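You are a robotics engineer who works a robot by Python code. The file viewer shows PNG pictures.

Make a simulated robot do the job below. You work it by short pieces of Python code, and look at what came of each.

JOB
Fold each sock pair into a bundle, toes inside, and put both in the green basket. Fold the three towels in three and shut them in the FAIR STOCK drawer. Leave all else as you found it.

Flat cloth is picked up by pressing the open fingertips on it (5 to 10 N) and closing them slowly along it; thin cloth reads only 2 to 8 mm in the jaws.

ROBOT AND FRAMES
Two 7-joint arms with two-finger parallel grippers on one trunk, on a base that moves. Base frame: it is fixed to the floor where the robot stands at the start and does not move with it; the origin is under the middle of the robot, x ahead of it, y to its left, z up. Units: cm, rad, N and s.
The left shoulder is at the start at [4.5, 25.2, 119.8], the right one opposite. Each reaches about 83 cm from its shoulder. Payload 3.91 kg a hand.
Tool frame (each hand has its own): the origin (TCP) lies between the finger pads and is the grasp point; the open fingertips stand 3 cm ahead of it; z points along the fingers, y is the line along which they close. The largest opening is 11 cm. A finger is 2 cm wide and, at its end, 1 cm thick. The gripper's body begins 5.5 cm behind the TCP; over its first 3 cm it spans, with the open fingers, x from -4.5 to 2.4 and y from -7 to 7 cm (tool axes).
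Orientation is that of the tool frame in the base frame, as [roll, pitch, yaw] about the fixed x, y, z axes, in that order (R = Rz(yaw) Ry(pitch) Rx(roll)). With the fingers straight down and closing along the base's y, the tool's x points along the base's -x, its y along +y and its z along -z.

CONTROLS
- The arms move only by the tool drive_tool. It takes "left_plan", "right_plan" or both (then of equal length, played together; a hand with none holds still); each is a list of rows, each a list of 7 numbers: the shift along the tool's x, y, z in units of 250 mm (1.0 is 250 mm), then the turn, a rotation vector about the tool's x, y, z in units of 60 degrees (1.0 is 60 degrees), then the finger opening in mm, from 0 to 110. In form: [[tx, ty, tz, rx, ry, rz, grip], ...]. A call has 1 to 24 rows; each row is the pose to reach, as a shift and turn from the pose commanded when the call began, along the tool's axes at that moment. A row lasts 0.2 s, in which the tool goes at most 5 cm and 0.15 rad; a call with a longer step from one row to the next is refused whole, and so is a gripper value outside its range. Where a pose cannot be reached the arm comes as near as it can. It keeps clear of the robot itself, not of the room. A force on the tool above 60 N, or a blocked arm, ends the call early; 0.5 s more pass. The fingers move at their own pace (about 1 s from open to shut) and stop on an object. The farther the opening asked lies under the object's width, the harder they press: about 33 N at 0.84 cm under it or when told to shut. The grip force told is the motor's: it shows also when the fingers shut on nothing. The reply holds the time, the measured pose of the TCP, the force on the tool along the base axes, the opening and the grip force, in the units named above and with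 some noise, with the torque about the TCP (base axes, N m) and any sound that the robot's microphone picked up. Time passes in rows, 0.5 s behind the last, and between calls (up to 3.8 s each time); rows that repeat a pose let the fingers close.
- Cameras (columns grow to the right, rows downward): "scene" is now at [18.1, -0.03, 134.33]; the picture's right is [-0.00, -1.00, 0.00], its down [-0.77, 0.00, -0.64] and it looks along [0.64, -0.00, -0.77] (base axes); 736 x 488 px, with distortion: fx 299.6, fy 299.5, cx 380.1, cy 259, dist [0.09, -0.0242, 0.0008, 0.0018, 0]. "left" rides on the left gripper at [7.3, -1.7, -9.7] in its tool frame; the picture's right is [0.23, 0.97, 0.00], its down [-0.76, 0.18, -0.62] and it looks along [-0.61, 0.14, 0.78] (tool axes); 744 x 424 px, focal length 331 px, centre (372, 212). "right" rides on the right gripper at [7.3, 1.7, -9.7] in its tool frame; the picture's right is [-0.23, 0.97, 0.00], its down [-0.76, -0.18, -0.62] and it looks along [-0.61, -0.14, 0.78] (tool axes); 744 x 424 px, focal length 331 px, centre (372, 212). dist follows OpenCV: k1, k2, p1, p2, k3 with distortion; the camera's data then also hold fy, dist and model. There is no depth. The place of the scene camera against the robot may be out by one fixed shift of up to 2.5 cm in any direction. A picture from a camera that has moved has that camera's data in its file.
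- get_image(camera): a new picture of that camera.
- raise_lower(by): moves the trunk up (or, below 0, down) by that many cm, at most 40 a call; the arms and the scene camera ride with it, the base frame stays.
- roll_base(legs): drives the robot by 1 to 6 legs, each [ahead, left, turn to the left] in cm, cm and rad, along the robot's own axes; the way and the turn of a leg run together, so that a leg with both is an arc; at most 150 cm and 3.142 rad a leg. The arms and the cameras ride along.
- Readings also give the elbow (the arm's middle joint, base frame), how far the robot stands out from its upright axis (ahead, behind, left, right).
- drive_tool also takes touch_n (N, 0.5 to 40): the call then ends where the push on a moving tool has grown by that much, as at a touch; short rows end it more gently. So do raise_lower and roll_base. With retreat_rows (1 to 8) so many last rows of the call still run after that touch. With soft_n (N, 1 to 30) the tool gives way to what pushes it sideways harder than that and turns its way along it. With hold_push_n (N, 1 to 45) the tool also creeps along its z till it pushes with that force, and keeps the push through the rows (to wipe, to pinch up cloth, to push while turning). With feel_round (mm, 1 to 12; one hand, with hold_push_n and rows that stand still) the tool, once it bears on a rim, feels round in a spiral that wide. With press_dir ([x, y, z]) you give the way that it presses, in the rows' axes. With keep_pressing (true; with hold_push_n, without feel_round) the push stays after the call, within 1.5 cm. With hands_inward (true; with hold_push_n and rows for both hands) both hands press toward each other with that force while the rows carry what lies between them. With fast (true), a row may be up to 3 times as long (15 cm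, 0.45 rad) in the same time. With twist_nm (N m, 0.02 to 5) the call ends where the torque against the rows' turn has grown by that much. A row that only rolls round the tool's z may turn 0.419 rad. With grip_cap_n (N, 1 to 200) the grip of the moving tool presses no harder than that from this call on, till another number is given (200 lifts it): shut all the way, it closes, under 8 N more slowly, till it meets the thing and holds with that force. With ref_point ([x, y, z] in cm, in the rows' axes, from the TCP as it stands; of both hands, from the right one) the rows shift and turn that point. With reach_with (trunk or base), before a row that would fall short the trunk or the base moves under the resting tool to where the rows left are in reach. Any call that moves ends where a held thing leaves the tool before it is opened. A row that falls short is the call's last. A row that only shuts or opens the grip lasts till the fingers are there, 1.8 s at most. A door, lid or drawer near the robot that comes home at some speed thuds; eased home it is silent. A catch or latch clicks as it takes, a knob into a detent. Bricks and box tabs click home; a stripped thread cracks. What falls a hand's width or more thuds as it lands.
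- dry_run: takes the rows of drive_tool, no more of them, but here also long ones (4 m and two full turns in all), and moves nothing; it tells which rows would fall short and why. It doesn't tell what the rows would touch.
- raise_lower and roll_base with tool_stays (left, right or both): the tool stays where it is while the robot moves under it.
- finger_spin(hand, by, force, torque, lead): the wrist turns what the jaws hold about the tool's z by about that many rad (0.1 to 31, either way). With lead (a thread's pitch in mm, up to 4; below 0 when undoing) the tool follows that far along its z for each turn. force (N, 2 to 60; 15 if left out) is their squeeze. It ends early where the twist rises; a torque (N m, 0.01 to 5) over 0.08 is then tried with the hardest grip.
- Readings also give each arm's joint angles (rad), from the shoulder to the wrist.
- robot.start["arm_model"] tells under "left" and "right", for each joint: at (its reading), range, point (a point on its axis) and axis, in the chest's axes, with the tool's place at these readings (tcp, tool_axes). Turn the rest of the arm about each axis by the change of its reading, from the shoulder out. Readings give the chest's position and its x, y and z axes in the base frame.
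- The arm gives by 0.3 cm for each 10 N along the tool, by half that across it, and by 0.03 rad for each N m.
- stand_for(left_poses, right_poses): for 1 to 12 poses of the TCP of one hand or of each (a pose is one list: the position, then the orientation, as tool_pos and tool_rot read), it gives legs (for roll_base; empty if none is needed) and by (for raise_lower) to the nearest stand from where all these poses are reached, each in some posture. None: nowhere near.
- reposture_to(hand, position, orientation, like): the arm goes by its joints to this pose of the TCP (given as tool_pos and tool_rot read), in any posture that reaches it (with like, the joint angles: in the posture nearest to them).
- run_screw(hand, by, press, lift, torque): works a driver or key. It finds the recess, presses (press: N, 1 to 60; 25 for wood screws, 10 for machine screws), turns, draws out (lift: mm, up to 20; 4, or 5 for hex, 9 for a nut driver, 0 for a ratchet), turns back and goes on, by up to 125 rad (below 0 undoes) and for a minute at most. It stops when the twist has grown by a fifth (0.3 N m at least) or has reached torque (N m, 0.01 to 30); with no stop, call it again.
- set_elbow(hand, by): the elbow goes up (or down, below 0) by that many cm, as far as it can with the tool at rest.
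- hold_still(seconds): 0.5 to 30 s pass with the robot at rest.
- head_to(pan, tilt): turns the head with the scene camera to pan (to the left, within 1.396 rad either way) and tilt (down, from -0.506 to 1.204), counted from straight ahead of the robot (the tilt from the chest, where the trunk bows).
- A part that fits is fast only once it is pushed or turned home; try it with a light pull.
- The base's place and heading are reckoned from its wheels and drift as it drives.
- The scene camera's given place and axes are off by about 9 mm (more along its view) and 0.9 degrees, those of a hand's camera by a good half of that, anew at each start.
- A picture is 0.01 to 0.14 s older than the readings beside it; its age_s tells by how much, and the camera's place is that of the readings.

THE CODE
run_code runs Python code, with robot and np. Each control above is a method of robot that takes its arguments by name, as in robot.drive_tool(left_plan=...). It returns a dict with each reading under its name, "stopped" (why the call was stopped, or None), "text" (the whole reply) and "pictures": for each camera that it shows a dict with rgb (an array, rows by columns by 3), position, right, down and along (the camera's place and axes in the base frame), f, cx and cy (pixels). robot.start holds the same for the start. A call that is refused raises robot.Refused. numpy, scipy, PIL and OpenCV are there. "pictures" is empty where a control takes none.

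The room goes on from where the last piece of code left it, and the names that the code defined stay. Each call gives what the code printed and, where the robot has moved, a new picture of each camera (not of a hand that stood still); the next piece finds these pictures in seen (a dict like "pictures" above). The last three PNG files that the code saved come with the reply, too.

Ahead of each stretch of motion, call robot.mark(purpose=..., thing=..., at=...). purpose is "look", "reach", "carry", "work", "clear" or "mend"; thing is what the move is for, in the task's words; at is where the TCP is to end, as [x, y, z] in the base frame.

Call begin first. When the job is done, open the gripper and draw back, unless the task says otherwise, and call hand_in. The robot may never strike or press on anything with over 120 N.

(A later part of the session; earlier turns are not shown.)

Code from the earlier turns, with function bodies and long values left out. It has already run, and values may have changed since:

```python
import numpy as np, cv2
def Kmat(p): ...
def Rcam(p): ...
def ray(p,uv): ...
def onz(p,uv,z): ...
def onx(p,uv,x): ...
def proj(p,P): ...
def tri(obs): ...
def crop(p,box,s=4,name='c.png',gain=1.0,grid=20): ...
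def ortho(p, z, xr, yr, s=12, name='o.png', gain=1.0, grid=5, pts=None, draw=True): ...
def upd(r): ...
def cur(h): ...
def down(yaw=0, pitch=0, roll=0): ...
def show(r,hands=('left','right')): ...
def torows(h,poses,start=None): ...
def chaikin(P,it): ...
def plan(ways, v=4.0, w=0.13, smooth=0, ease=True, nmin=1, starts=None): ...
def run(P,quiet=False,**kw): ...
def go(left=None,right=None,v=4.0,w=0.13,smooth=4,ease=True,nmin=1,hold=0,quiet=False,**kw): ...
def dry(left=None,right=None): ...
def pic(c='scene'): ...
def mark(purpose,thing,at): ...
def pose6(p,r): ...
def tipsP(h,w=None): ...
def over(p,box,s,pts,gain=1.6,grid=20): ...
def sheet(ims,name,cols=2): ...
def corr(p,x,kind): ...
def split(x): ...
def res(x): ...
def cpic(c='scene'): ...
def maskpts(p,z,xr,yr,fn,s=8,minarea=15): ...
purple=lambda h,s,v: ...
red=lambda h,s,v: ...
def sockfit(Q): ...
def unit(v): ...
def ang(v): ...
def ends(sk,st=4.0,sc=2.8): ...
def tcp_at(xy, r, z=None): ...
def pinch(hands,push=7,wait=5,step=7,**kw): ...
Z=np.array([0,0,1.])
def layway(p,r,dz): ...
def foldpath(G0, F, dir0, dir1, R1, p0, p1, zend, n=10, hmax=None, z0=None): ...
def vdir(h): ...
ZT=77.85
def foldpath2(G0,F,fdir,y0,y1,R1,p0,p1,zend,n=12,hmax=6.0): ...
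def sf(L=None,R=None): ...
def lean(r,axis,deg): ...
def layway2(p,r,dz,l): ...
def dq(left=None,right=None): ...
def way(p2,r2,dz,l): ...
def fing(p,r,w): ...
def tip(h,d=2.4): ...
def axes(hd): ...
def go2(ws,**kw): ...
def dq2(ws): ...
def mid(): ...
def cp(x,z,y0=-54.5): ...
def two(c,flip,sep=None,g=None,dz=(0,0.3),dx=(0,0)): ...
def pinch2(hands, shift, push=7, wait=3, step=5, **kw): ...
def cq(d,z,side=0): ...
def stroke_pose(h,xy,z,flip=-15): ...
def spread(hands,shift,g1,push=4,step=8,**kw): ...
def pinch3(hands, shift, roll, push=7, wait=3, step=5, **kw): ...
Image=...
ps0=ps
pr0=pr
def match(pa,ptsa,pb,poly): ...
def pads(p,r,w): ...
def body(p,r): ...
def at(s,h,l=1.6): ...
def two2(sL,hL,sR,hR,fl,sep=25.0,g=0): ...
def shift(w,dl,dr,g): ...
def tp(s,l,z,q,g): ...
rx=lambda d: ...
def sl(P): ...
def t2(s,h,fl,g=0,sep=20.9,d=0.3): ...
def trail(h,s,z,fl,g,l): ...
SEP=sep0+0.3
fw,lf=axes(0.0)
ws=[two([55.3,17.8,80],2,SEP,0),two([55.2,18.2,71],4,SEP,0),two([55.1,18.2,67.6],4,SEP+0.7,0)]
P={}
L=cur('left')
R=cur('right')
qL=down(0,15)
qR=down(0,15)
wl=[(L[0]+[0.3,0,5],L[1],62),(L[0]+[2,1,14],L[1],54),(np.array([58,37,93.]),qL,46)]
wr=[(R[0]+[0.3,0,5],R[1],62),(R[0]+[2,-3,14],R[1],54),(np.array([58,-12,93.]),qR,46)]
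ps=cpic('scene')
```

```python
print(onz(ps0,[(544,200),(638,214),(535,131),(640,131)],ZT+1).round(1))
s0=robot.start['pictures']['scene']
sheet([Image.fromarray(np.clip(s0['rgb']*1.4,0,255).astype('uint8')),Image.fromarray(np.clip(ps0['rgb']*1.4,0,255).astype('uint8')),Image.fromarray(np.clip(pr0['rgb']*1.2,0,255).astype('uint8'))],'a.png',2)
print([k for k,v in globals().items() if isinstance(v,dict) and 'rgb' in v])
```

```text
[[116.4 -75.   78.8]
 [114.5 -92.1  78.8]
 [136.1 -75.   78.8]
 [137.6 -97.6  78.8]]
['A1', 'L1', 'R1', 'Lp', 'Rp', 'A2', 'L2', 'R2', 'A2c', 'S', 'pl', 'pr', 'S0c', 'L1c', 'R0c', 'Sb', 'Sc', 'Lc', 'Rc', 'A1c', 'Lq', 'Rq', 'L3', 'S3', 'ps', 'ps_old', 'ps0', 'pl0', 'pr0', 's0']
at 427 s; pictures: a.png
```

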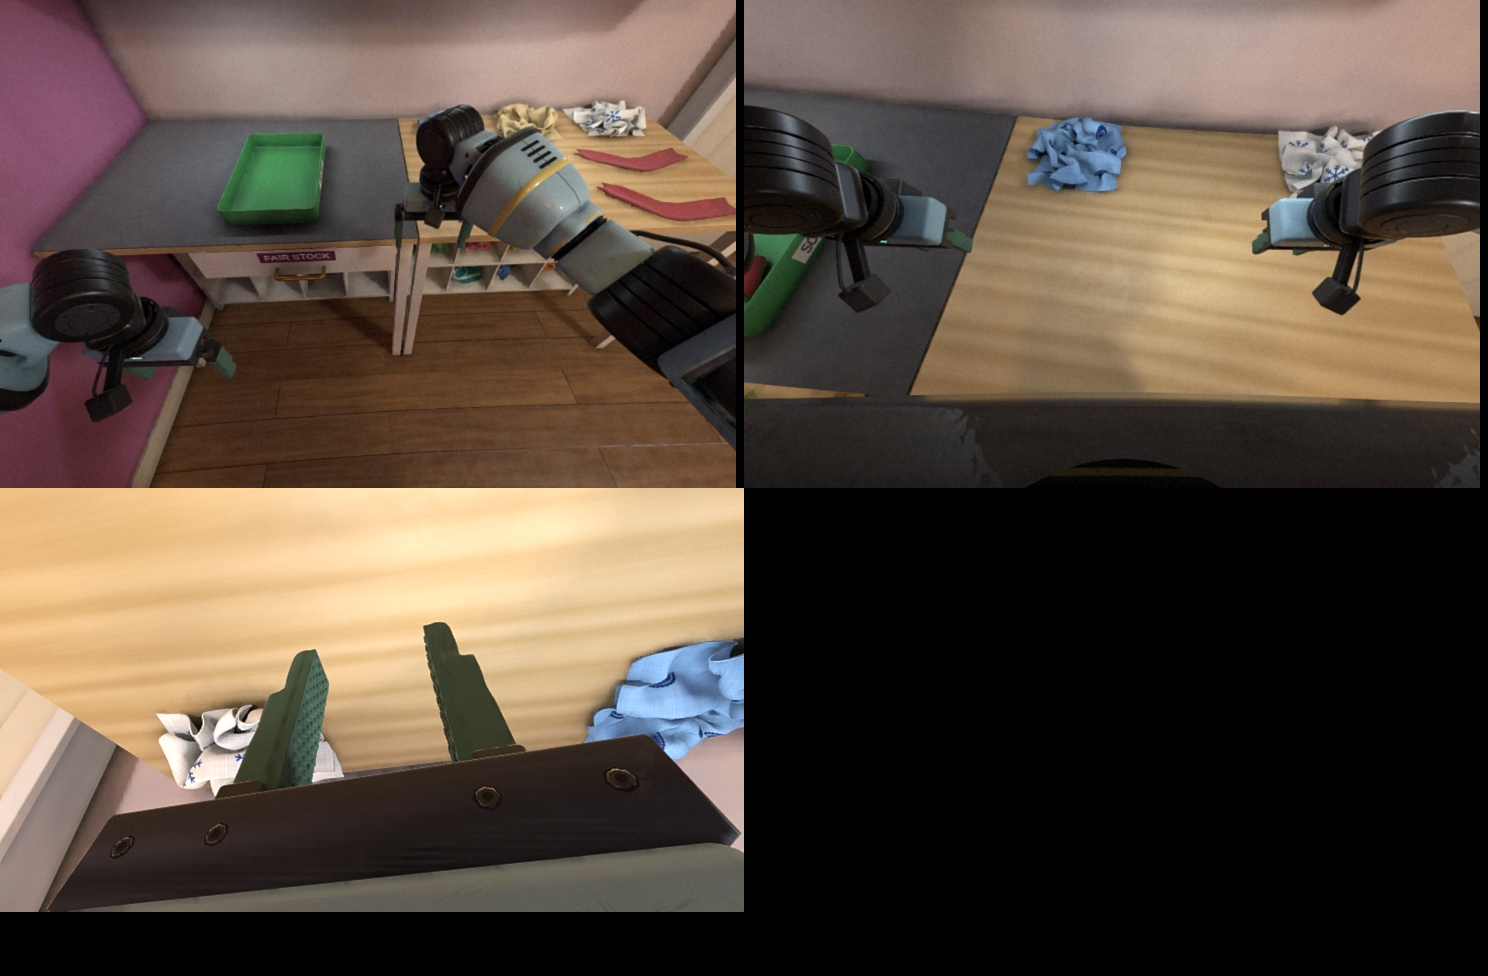

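```python
mark('reach','white towel',[96,-72,93])
r=upd(robot.roll_base(legs=[[1,-60,0],[38.5,-17.5,-0.125]])); show(r)
ps=cpic('scene');pl=cpic('left');pr=cpic('right')
ortho(ps,ZT+1,(100,142),(-108,-58),16,'a.png',1.1,5)
```

```text
t 435.0 stopped: None base [59.56, -65.62, -0.12] chest [61.68, -66.08, 120.83]
  left [99.9, -45.93, 92.93] z [ 0.26 -0.04 -0.97] y [ 0.13  0.99 -0.  ] F [0.4, 0.0, -0.1] w 4.56 g 0.0 elb [85.8, -15.7, 110.49]
  right [93.54, -94.6, 93.02] z [ 0.25 -0.03 -0.97] y [ 0.13  0.99 -0.  ] F [-0.1, 0.4, 0.9] w 4.65 g 0.1 elb [74.3, -121.1, 114.0]
at 435 s; pictures: scene, right, left, a.png
```

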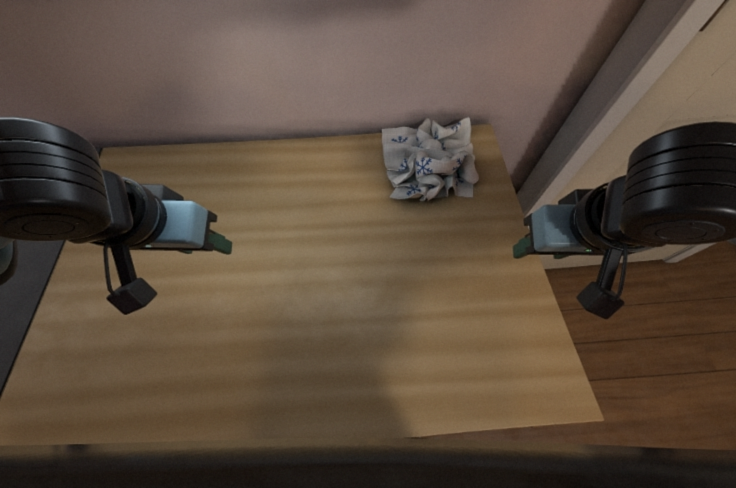

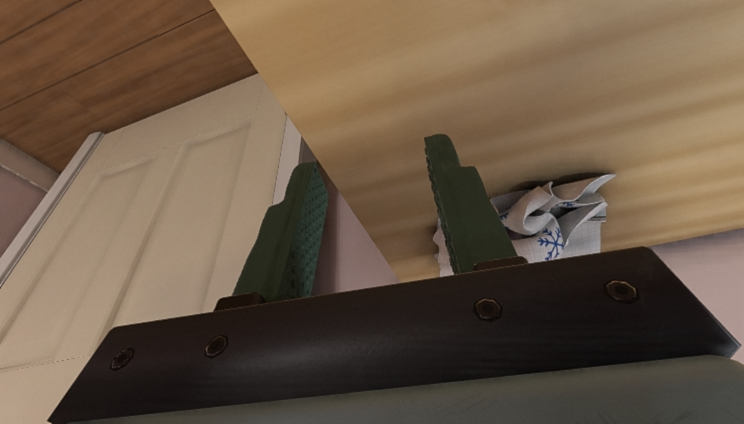

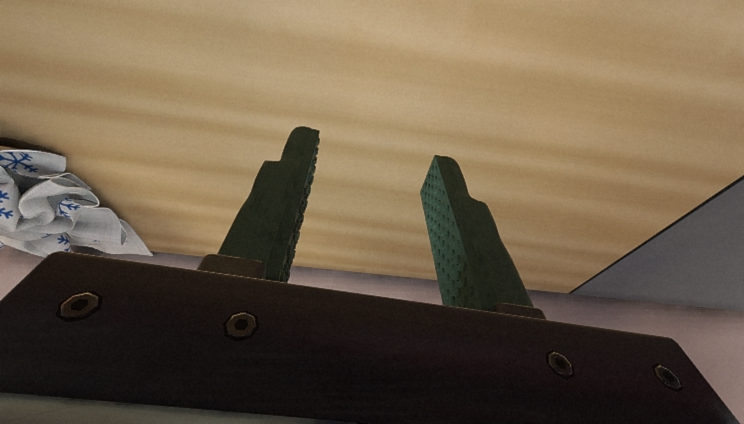

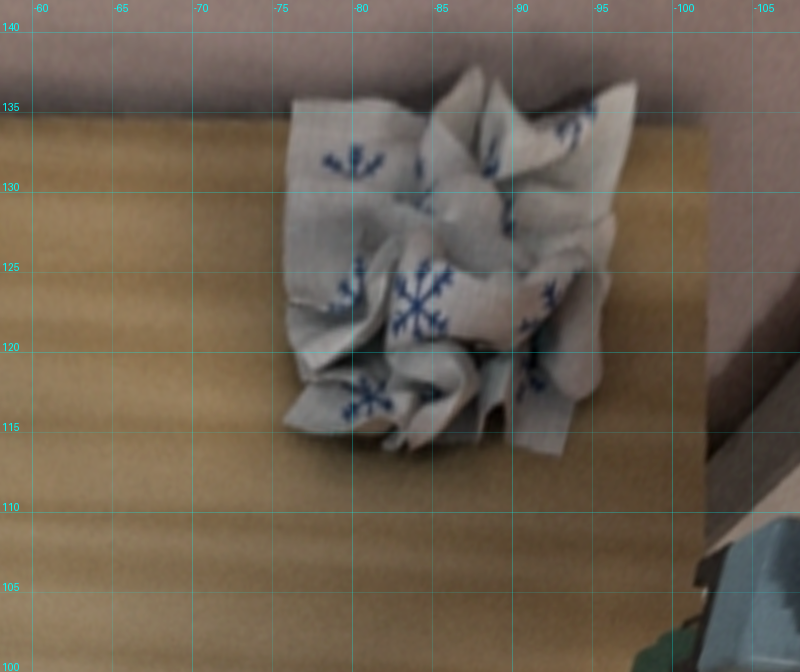

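```python
ps0=ps;pl0=pl;pr0=pr
print('L',tri([(ps,(389,195)),(pr,(615,175)),(pl,(67,157))]))
qL=down(-42,15);qR=down(30,15)
pL=np.array([111.3,-72.3,87.]);pR=np.array([109.8,-95.0,87.])
wl=[(np.array([104.5,-58,89.3]),down(-24,15),46),(pL,qL,46)];wr=[(np.array([102,-95,89.3]),down(14,15),46),(pR,qR,46)]
print(dq(wl,wr),dq(wl+[(tcp_at((117,-78.5),qL),qL,46)]))
mark('reach','white towel corners',(pL+pR)/2)
r=go(left=wl,right=wr)
ps=cpic('scene');pl=cpic('left');pr=cpic('right')
sheet([crop(pl,(170,60,570,300),3,'t.bmp',1.4,20),crop(pr,(220,60,620,300),3,'t.bmp',1.3,20)],'a.png',1)
```

```text
L (array([116.6 , -75.65,  78.14]), [0.12182114708322576, 0.19791196515560355, 0.24757459400991436])
OK OK
t 437.3 stopped: None base [59.58, -65.62, -0.12] chest [61.66, -66.06, 120.82]
  left [111.24, -72.3, 87.06] z [ 0.2  -0.17 -0.97] y [0.67 0.74 0.  ] F [0.0, 0.1, 0.0] w 4.56 g 0.1 elb [96.82, -40.09, 105.9]
  right [109.8, -94.95, 87.06] z [ 0.23  0.13 -0.97] y [-0.5   0.86 -0.  ] F [0.0, 0.3, 0.9] w 4.65 g 0.0 elb [81.62, -115.82, 111.91]
  | left joints allow a turn about the tool's z of: [3.665, -2.967] | right joints allow a turn about the tool's z of: [2.793, -3.316]
at 437 s; pictures: scene, right, left, a.png
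```

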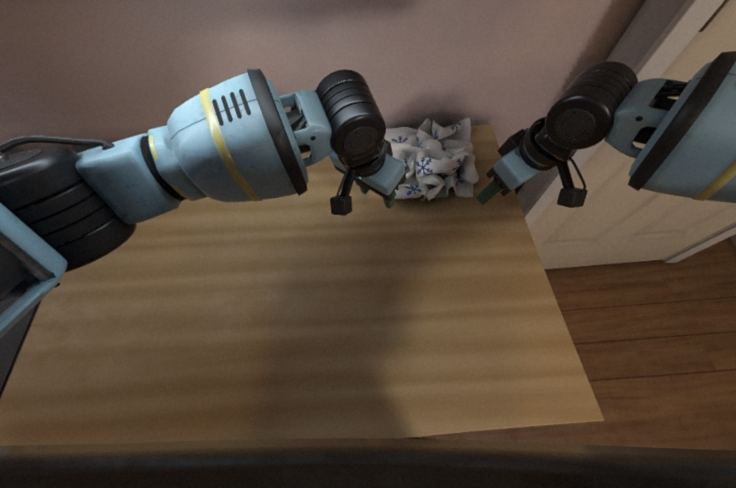

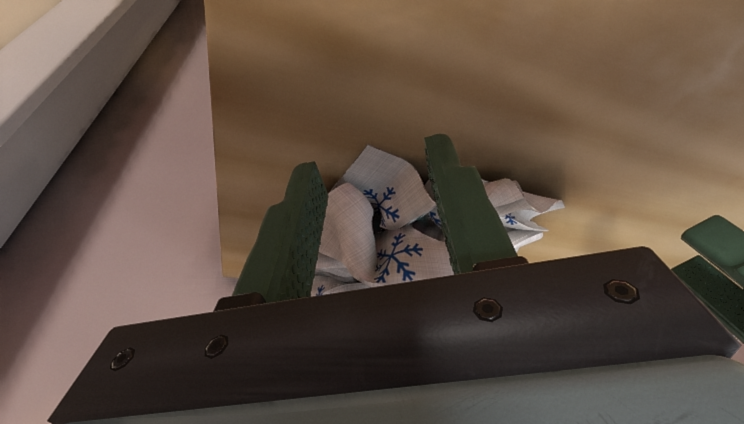

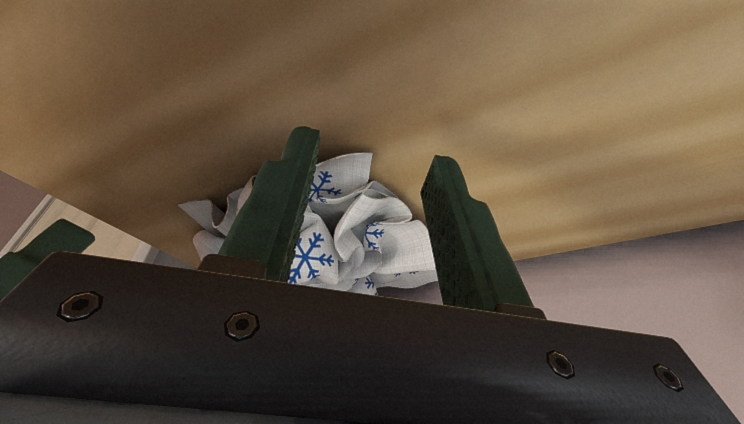

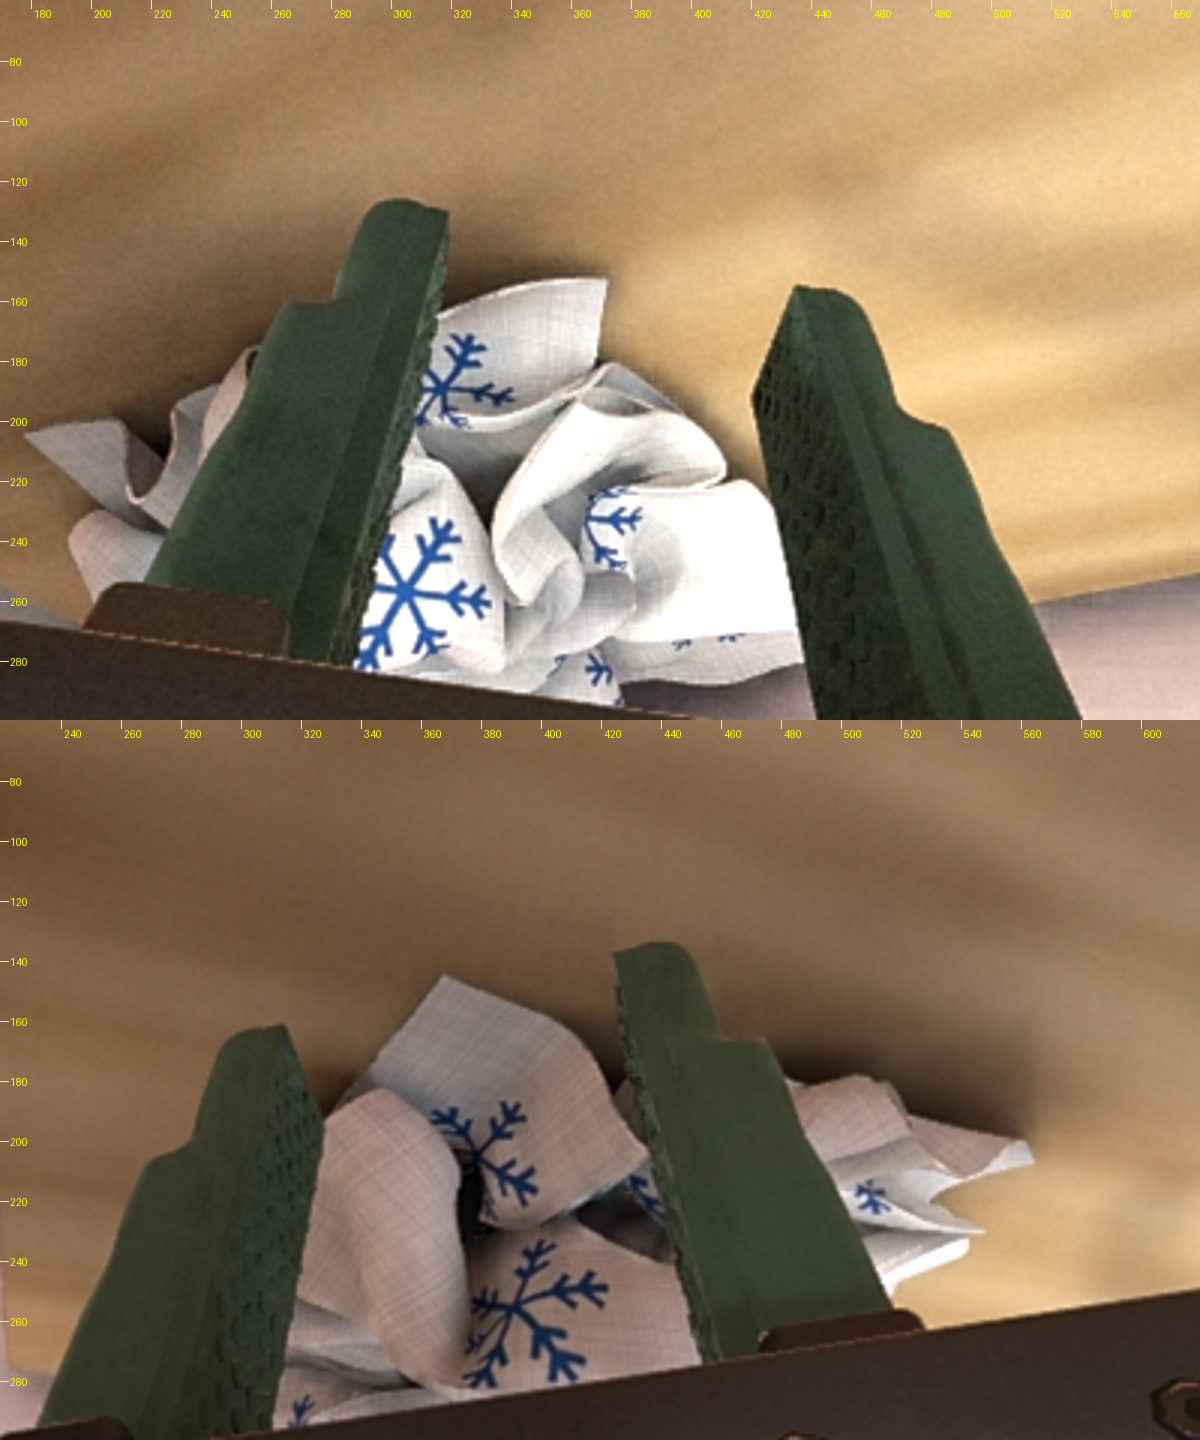

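```python
sheet([crop(pl,(300,130,420,230),7,'t.bmp',1.2,10),crop(pr,(470,160,590,260),7,'t.bmp',1.4,10),crop(pr0,(490,150,630,250),6,'t.bmp',1.6,10),crop(pl0,(0,130,120,230),7,'t.bmp',1.4,10),crop(pr,(320,130,440,240),6,'t.bmp',1.6,10),crop(pl,(160,160,280,260),7,'t.bmp',1.6,10)],'a.png',2)
print('Lc',tri([(pl,(372,152.5)),(pr,(562,200)),(pr0,(615,175)),(ps0,(389,195))]))
print('Rc',tri([(pl,(178,204.5)),(pr,(367.5,144.5)),(ps0,(472.5,197))]))
```

```text
Lc (array([116.34, -75.72,  78.22]), [0.2556051580243525, 0.22995136824397974, 0.2695158860742089, 0.21218503664236651])
Rc (array([114.25, -93.38,  77.93]), [0.1413660869581967, 0.21449752260309132, 0.1913156527222931])
at 437 s; pictures: none, as the robot has not moved
```

```python
sheet([crop(pl,(300,130,420,230),6,'t.bmp',1.2,10),crop(pr,(470,160,590,260),6,'t.bmp',1.4,10),crop(pr0,(500,150,620,250),6,'t.bmp',1.6,10),crop(pl0,(0,130,120,230),6,'t.bmp',1.4,10)],'a.png',2)
sheet([crop(pr,(320,130,440,230),6,'t.bmp',1.6,10),crop(pl,(160,160,280,260),6,'t.bmp',1.6,10),crop(ps0,(375,160,485,210),6,'t.bmp',1.6,10)],'b.png',2)
```

```text
at 437 s; pictures: a.png, b.png
```

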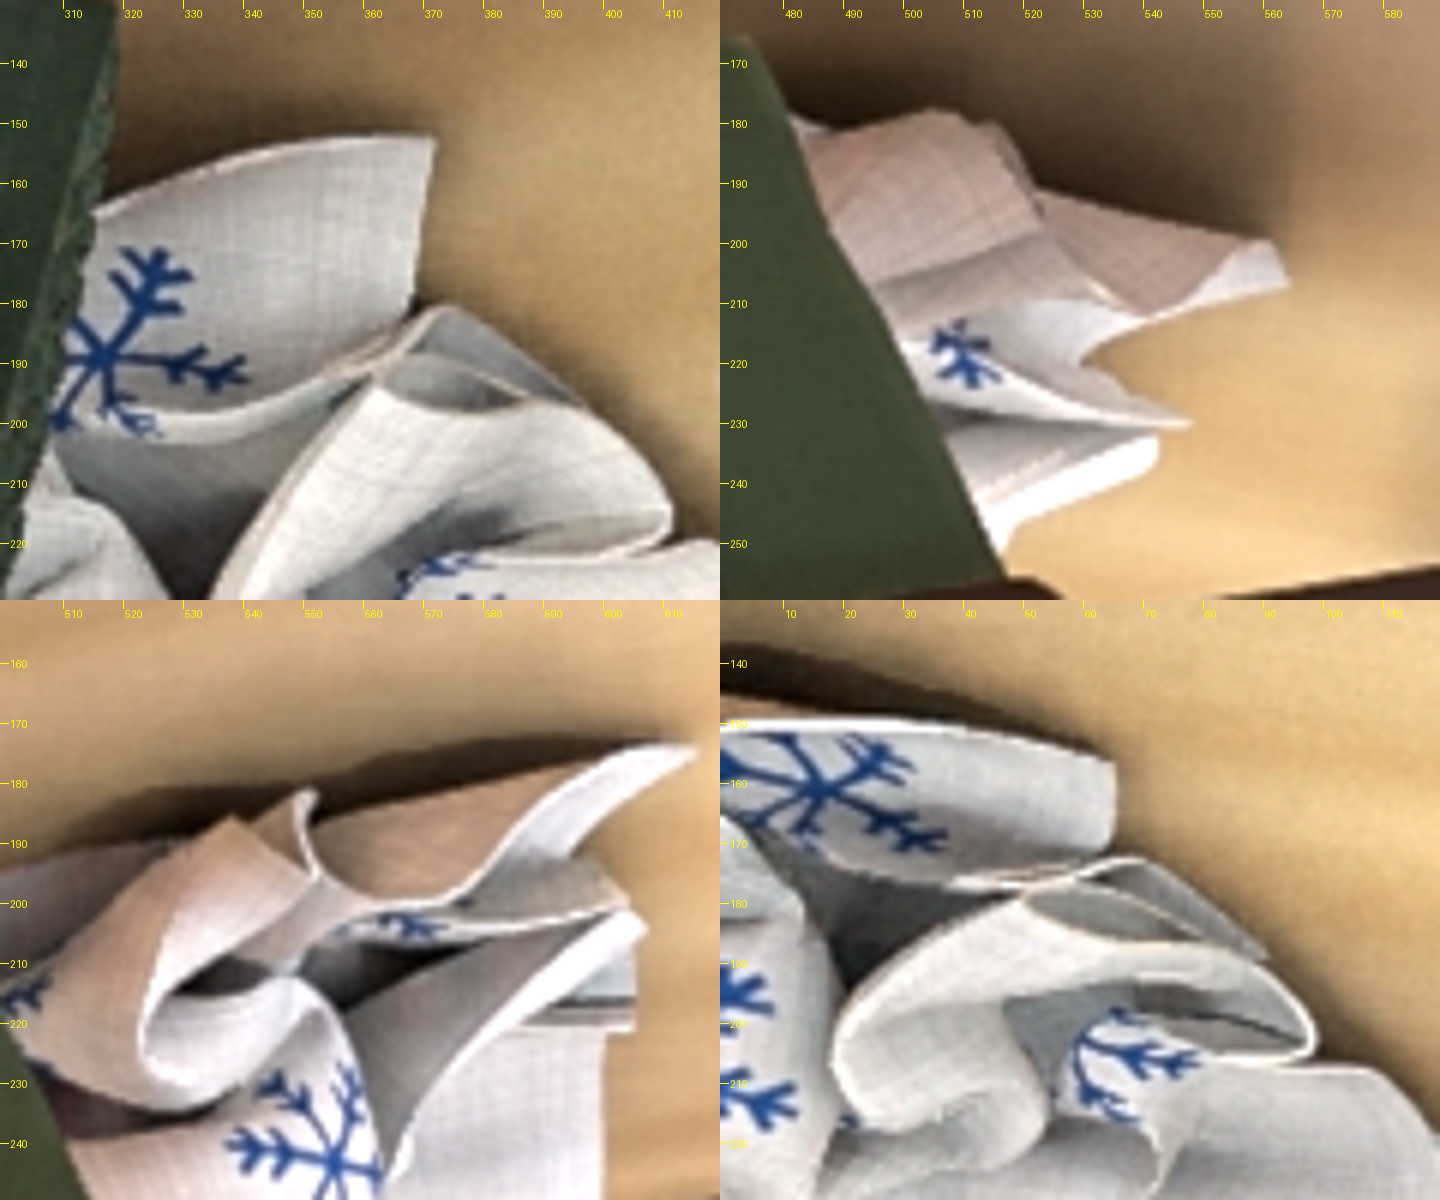

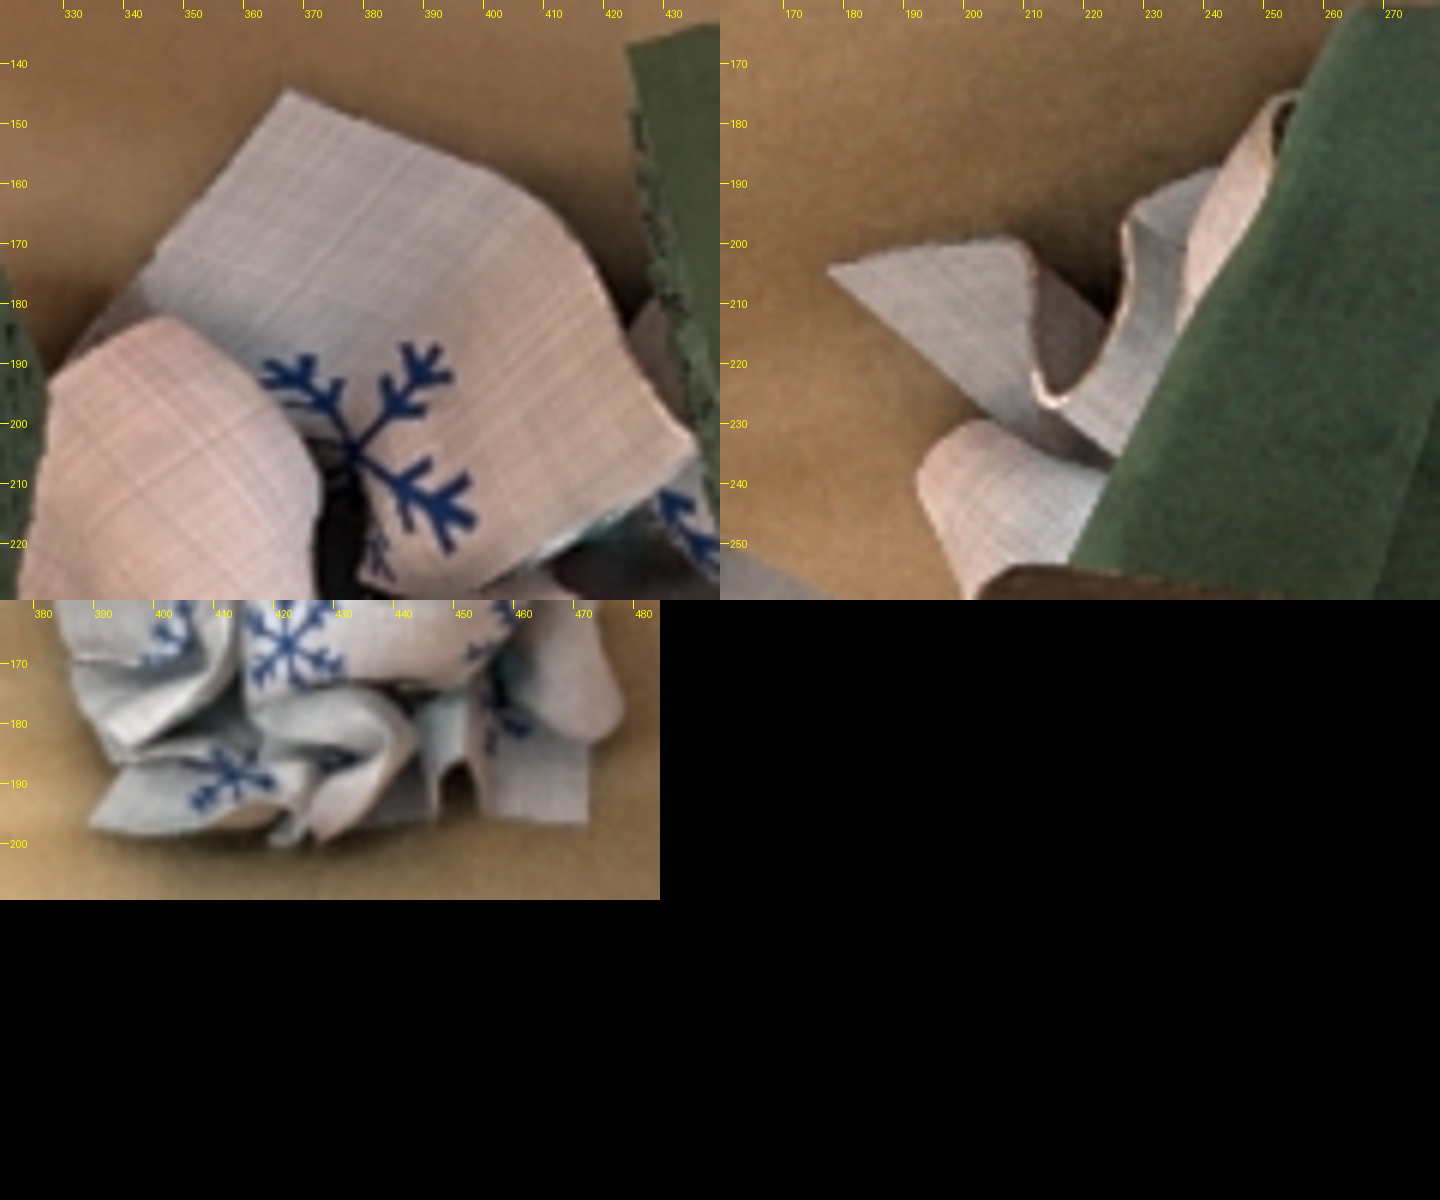

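```python
print('hem');match(pl,[(372,152.5),(360,152),(345,153.5),(330,158),(316,165)],pr0,[(615,175),(605,174),(595,179),(587,187),(580,196),(572,200),(562,199),(555,196),(550,187),(551,181)])
print('hem2');match(pl,[(360,152),(345,153.5),(330,158),(316,165)],pr,[(562,201),(558,200),(550,206),(543,212),(537,211),(530,206),(522,198)])
print('hem3');match(pr0,[(595,179),(587,187),(580,196),(572,200),(562,199)],ps0,[(389,196),(398,198.5),(407,198),(413,195),(418,192.5),(422,193),(425,197)])
print('ridge behind');match(pl,[(372,181),(365,188),(355,193),(340,199),(325,200)],pr0,[(603,200),(590,203),(578,204),(565,206),(550,208)])
print('snowflake',tri([(pl,(316.5,189)),(pl0,(16,161)),(ps0,(413.5,188.5))]))
print('side edge',tri([(pl,(368,180)),(pl0,(63,170))]), tri([(pl,(371,160)),(pl0,(65,160))]))
```

```text
hem
(372, 152.5) [605. 174.] [116.9 -76.1  77.5] 0.46
(360, 152) [605. 174.] [116.  -76.5  78.1] 0.47
(345, 153.5) [605. 174.] [115.1 -77.   78.8] 0.35
(330, 158) [605. 174.] [114.3 -77.5  79.5] 0.06
(316, 165) [598. 178.] [114.1 -78.3  79.9] 0.0
hem2
(360, 152) [562. 201.] [115.8 -76.3  78.4] 0.37
(345, 153.5) [562. 201.] [115.2 -77.   78.8] 0.54
(330, 158) [562. 201.] [114.7 -77.7  79.3] 0.53
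(316, 165) [562. 201.] [114.3 -78.4  79.9] 0.36
hem3
(595, 179) [404. 198.] [114.1 -78.5  79.9] 0.01
(587, 187) [410. 196.] [113.7 -79.7  80.9] 0.0
(580, 196) [416. 194.] [113.6 -80.7  81.8] 0.01
(572, 200) [420. 193.] [113.5 -81.4  82. ] 0.0
(562, 199) [422. 193.] [113.8 -82.1  81.4] 0.01
ridge behind
(372, 181) [603. 200.] [118.3 -76.8  79.2] 1.26
(365, 188) [603. 200.] [117.9 -77.1  79.7] 0.78
(355, 193) [603. 200.] [117.3 -77.4  80.3] 0.44
(340, 199) [603. 200.] [116.4 -77.9  81. ] 0.07
(325, 200) [603. 200.] [115.5 -78.3  81.6] 0.02
snowflake (array([117.72, -81.31,  78.05]), [0.14530780597941567, 0.04742364901845054, 0.09909973546359786])
side edge (array([118.48, -77.27,  77.97]), [0.04794282041653351, 0.04794282041655447]) (array([116.92, -76.13,  77.9 ]), [0.06387278727517305, 0.06387278727513394])
at 437 s; pictures: none, as the robot has not moved
```

```python
qL=down(-108,4)*rx(-20); print(qL.as_matrix().round(2))
T0=np.array([115.2,-79.5,79.05]); zL=qL.apply([0,0,1.])
gL=(T0-3*zL,qL,36); preL=(T0-7.5*zL,qL,36)
print(dq([preL,gL]))
print(np.array(pads(gL[0],qL,3.6)).round(1))
print('body',body(gL[0],qL).round(1)[:,1].min(), body(*cur('right')).round(1)[:,1].max())
mark('reach','white towel left corner',preL[0])
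r=go(left=[preL],v=2.5,w=0.14)
pl=cpic('left')
over(pl,(250,60,510,260),4,proj(pl,np.array(pads(gL[0],qL,3.6))),gain=1.2).save('a.png')
```

```text
[[ 0.31  0.9   0.31]
 [ 0.95 -0.27 -0.17]
 [-0.07  0.34 -0.94]]
OK
[[113.3 -80.   78.5]
 [112.4 -79.7  78.2]
 [113.9 -78.1  78.4]
 [113.  -77.8  78. ]
 [116.5 -80.9  79.7]
 [117.4 -81.2  80.1]
 [117.1 -79.   79.6]
 [118.  -79.3  79.9]]
body -84.2 -87.4
t 439.7 stopped: None base [59.58, -65.63, -0.12] chest [61.66, -66.08, 120.85]
  left [112.99, -78.26, 86.06] z [ 0.3  -0.17 -0.94] y [ 0.9  -0.27  0.34] F [0.2, 0.0, 0.0] w 3.67 g 0.0 elb [97.89, -46.2, 109.4]
  | left joints allow a turn about the tool's z of: [2.618, -4.014]
at 440 s; pictures: scene, left, a.png
```

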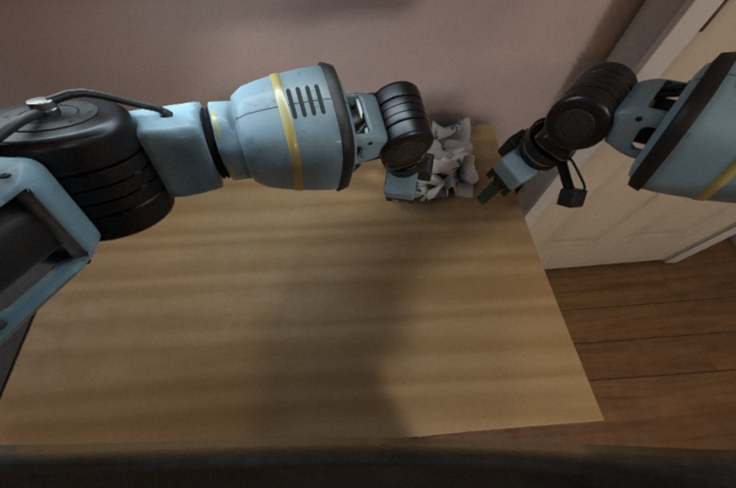

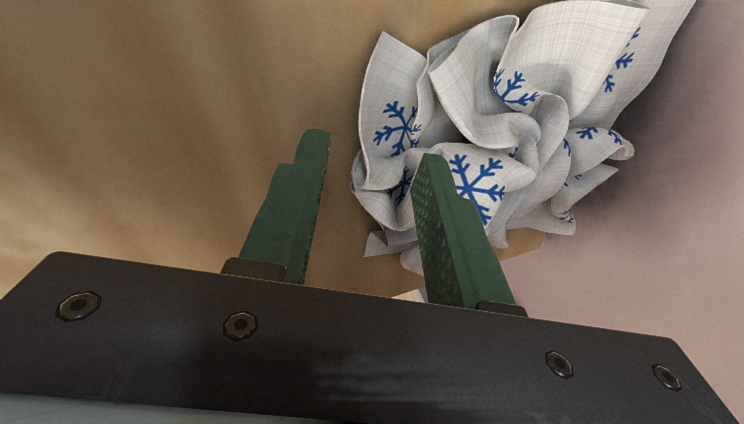

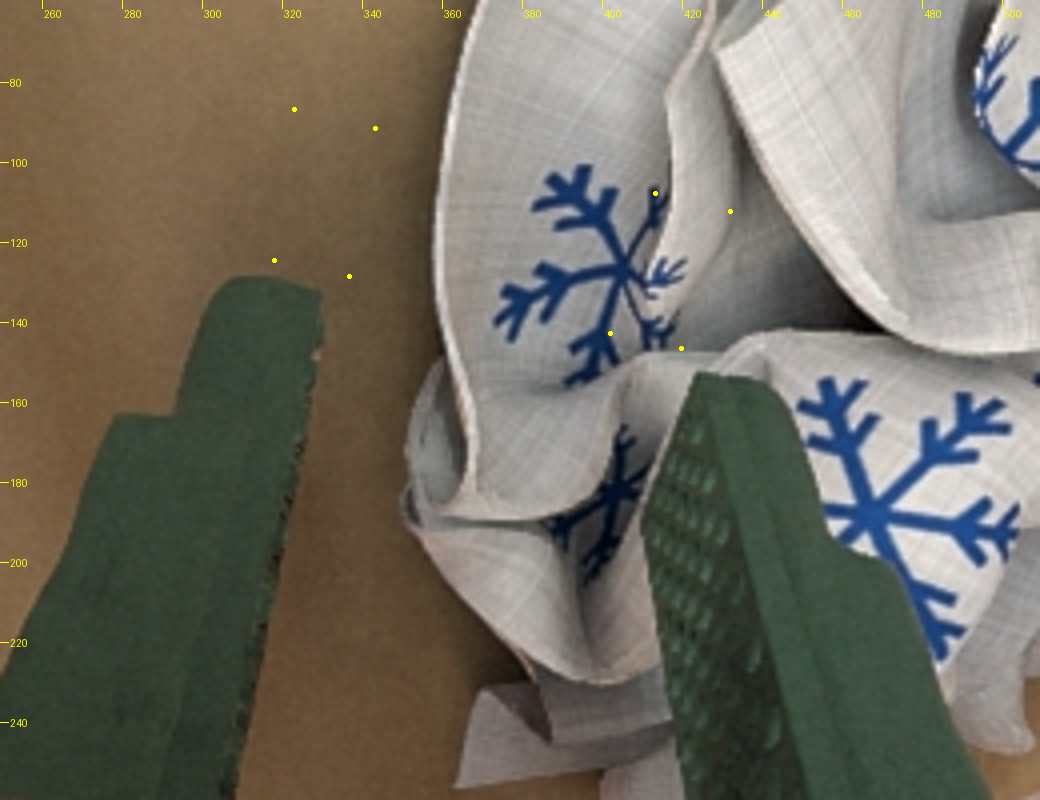

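```python
print('ridge');match(pl,[(428,68),(417,84),(417,110),(412,128)],pr0,[(603,200),(590,203),(578,204),(565,206),(550,208)])
print('ridge');match(pl,[(428,68),(417,84),(417,110),(412,128)],pl0,[(70,172.5),(57,176),(40,177),(20,174),(10,168)])
print('hem');match(pl,[(369,60),(361,90),(358,120),(363,155),(367,180)],pr0,[(615,175),(605,174),(595,179),(587,187),(580,196),(572,200),(562,199),(555,196)])
print(tri([(pl,(384,31)),(pl0,(65,157))]),tri([(pl,(405,127)),(pl0,(16,161))]))
```

```text
ridge
(428, 68) [603. 200.] [117.8 -77.1  80. ] 0.51
(417, 84) [603. 200.] [117.  -77.5  80.5] 0.44
(417, 110) [596. 202.] [116.8 -78.4  80.8] 0.01
(412, 128) [588. 203.] [116.5 -79.2  81. ] 0.0
ridge
(428, 68) [ 50. 176.] [117.8 -77.1  79.5] 0.0
(417, 84) [ 35. 176.] [116.9 -77.3  80.4] 0.02
(417, 110) [ 22. 174.] [117.1 -78.8  80.2] 0.02
(412, 128) [ 12. 169.] [117.1 -80.2  79.7] 0.02
hem
(369, 60) [615. 175.] [115.  -76.4  79.4] 0.12
(361, 90) [603. 175.] [114.5 -77.6  79.5] 0.01
(358, 120) [594. 180.] [114.1 -78.7  80.1] 0.02
(363, 155) [584. 191.] [113.9 -80.   81.1] 0.01
(367, 180) [575. 199.] [113.9 -81.1  81.7] 0.01
(array([116.23, -75.65,  78.1 ]), [0.10594243358333627, 0.10594243358335184]) (array([117.25, -80.82,  78.45]), [0.0924365542562952, 0.09243655425627328])
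at 440 s; pictures: none, as the robot has not moved
```

```python
T0=np.array([114.65,-79.25,78.85]); yL=qL.apply([0,1.,0])
gL=(T0-3*zL,qL,24)
mark('reach','white towel left corner',gL[0])
r=go(left=[(T0-5.8*zL,qL,24),gL],v=1.5)
pl=cpic('left')
over(pl,(280,60,490,240),5,[],gain=1.2).save('a.png')
```

```text
t 441.1 stopped: None base [59.58, -65.63, -0.12] chest [61.66, -66.07, 120.85]
  left [113.74, -78.74, 81.7] z [ 0.31 -0.17 -0.94] y [ 0.9  -0.27  0.34] F [0.3, 0.2, -0.3] w 2.46 g 0.1 elb [96.71, -47.7, 107.2]
  | left joints allow a turn about the tool's z of: [2.618, -4.014]
at 441 s; pictures: scene, left, a.png
```

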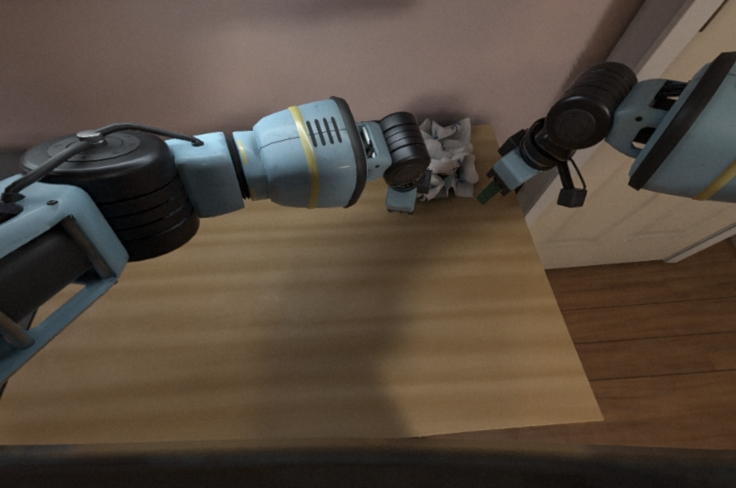

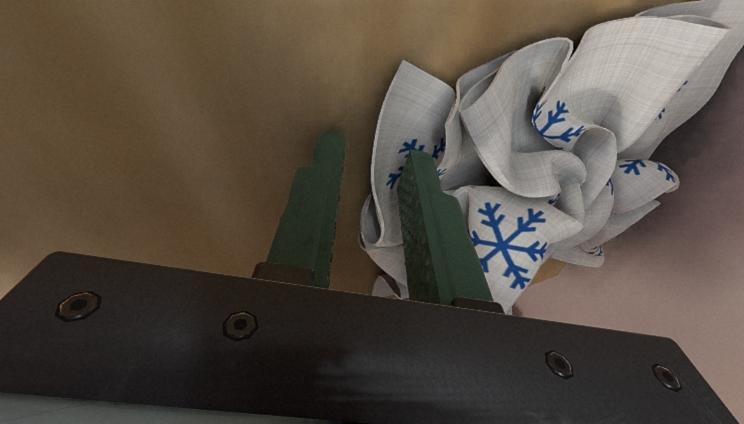

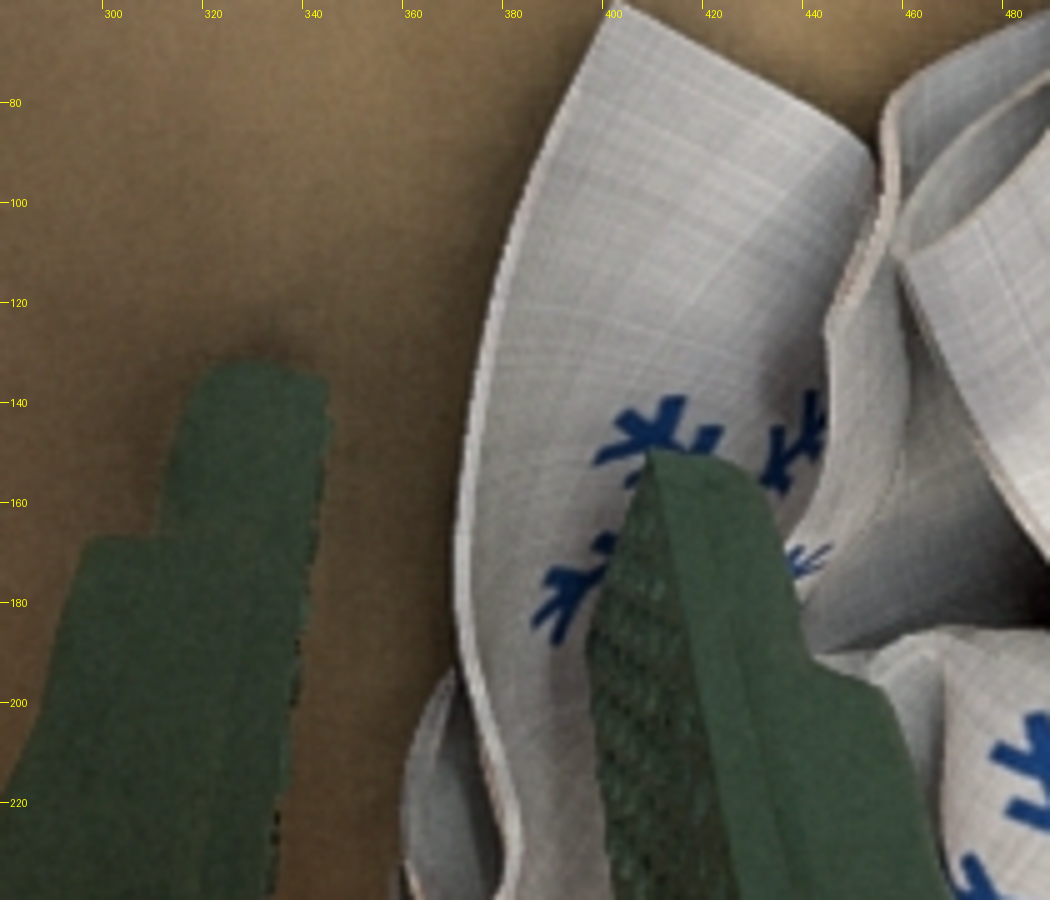

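```python
p0=cur('left')[0]
mark('work','white towel left corner',p0)
r=run({'left':[(p0+yL*0.4-Z*0.2,qL,16.),(p0+yL*0.8-Z*0.5,qL,6.),(p0+yL*0.9-Z*0.6,qL,0.),(p0+yL*0.9-Z*0.6,qL,0.)]})
pl=cpic('left')
over(pl,(280,60,490,240),5,[],gain=1.2).save('a.png')
```

```text
t 441.9 stopped: None base [59.58, -65.63, -0.12] chest [61.66, -66.07, 120.85]
  left [114.52, -79.03, 81.39] z [ 0.31 -0.17 -0.94] y [ 0.9  -0.27  0.34] F [0.2, 0.2, 0.1] w 0.2 g 33.0 elb [96.51, -48.69, 107.21]
  | left joints allow a turn about the tool's z of: [2.618, -4.014]
at 442 s; pictures: scene, left, a.png
```

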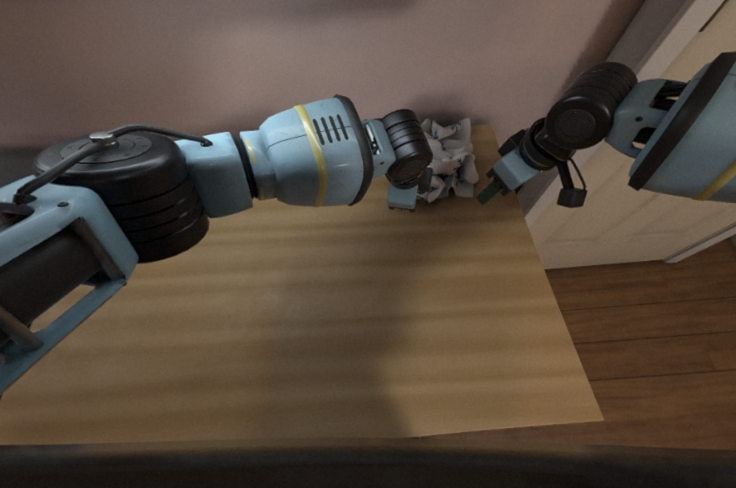

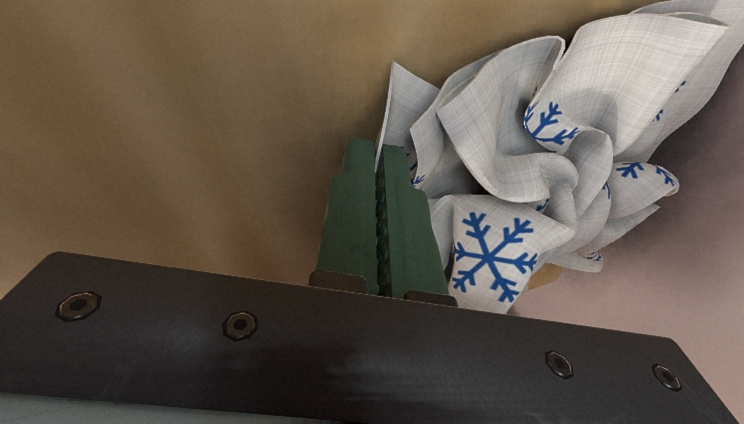

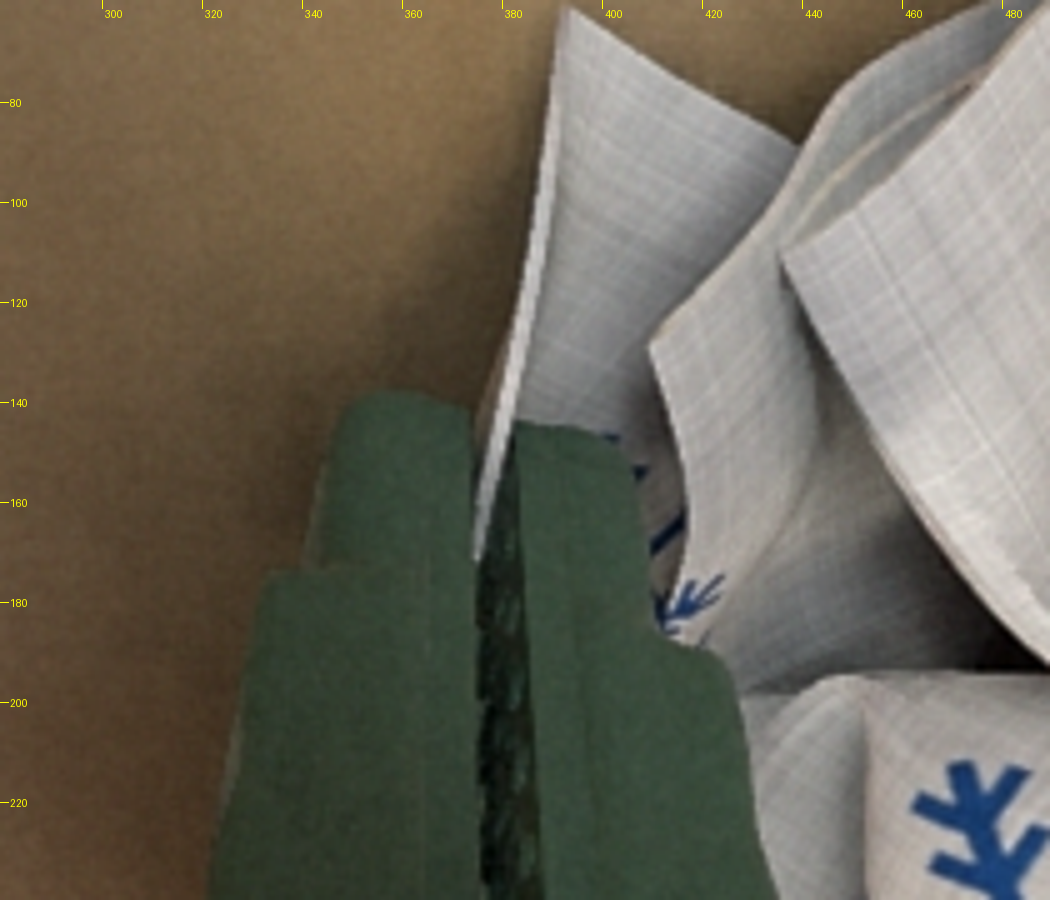

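```python
qL=down(-92,4)*rx(-22); qR=down(92,6)*rx(2.0)
zL=qL.apply([0,0,1.])
wl=[(cur('left')[0]+[-1.5,2.5,1.0],down(-104,4)*rx(-20),0),(np.array([109.5,-64.5,79.6])-3*zL,qL,0)]
wr=[(np.array([112.5,-89.5,87.0]),qR,44)]
print(dq(wl,wr*2),qR.as_matrix().round(2))
mark('work','white towel',wl[-1][0])
r=go(left=wl,right=wr,v=2.2,w=0.14)
pl=cpic('left');pr=cpic('right');ps=cpic('scene')
ortho(ps,ZT+0.5,(100,142),(-108,-55),16,'a.png',1.2,5)
```

```text
OK [[ 0.03 -1.    0.03]
 [-0.99 -0.03  0.11]
 [-0.1  -0.03 -0.99]]
Traceback (most recent call last):
  File "code146", line 8, in <module>
    r=go(left=wl,right=wr,v=2.2,w=0.14)
ValueError: fp and xp are not of the same length.
at 442 s; pictures: scene
```

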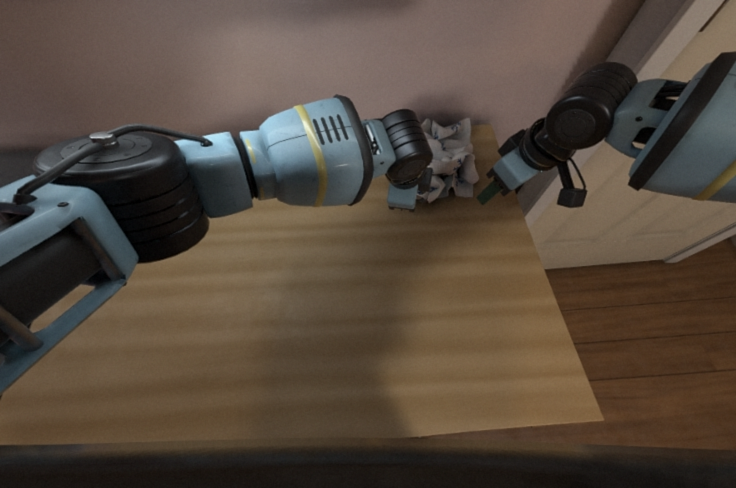

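```python
wr=[(np.array([110.3,-94.5,87.0]),down(43,13),46),(np.array([112.5,-89.5,87.0]),qR,44)]
print(dq(wl,wr))
mark('work','white towel',wl[-1][0])
r=go(left=wl,right=wr,v=2.2,w=0.14)
pl=cpic('left');pr=cpic('right');ps=cpic('scene')
ortho(ps,ZT+0.5,(100,142),(-108,-55),16,'a.png',1.2,5)
```

```text
OK
t 444.1 stopped: None base [59.58, -65.63, -0.122] chest [61.65, -66.07, 120.87]
  left [108.31, -64.26, 82.36] z [ 0.37 -0.08 -0.93] y [ 0.93 -0.01  0.37] F [0.3, -0.1, -0.1] w 0.2 g 32.8 elb [96.41, -33.3, 107.3]
  right [112.56, -89.56, 87.0] z [ 0.03  0.1  -0.99] y [-1.   -0.03 -0.03] F [0.1, 0.0, 0.4] w 4.34 g 0.0 elb [87.59, -109.11, 112.51]
  | left joints allow a turn about the tool's z of: [3.491, -4.014] | right joints allow a turn about the tool's z of: [3.84, -2.094]
at 444 s; pictures: scene, right, left, a.png
```

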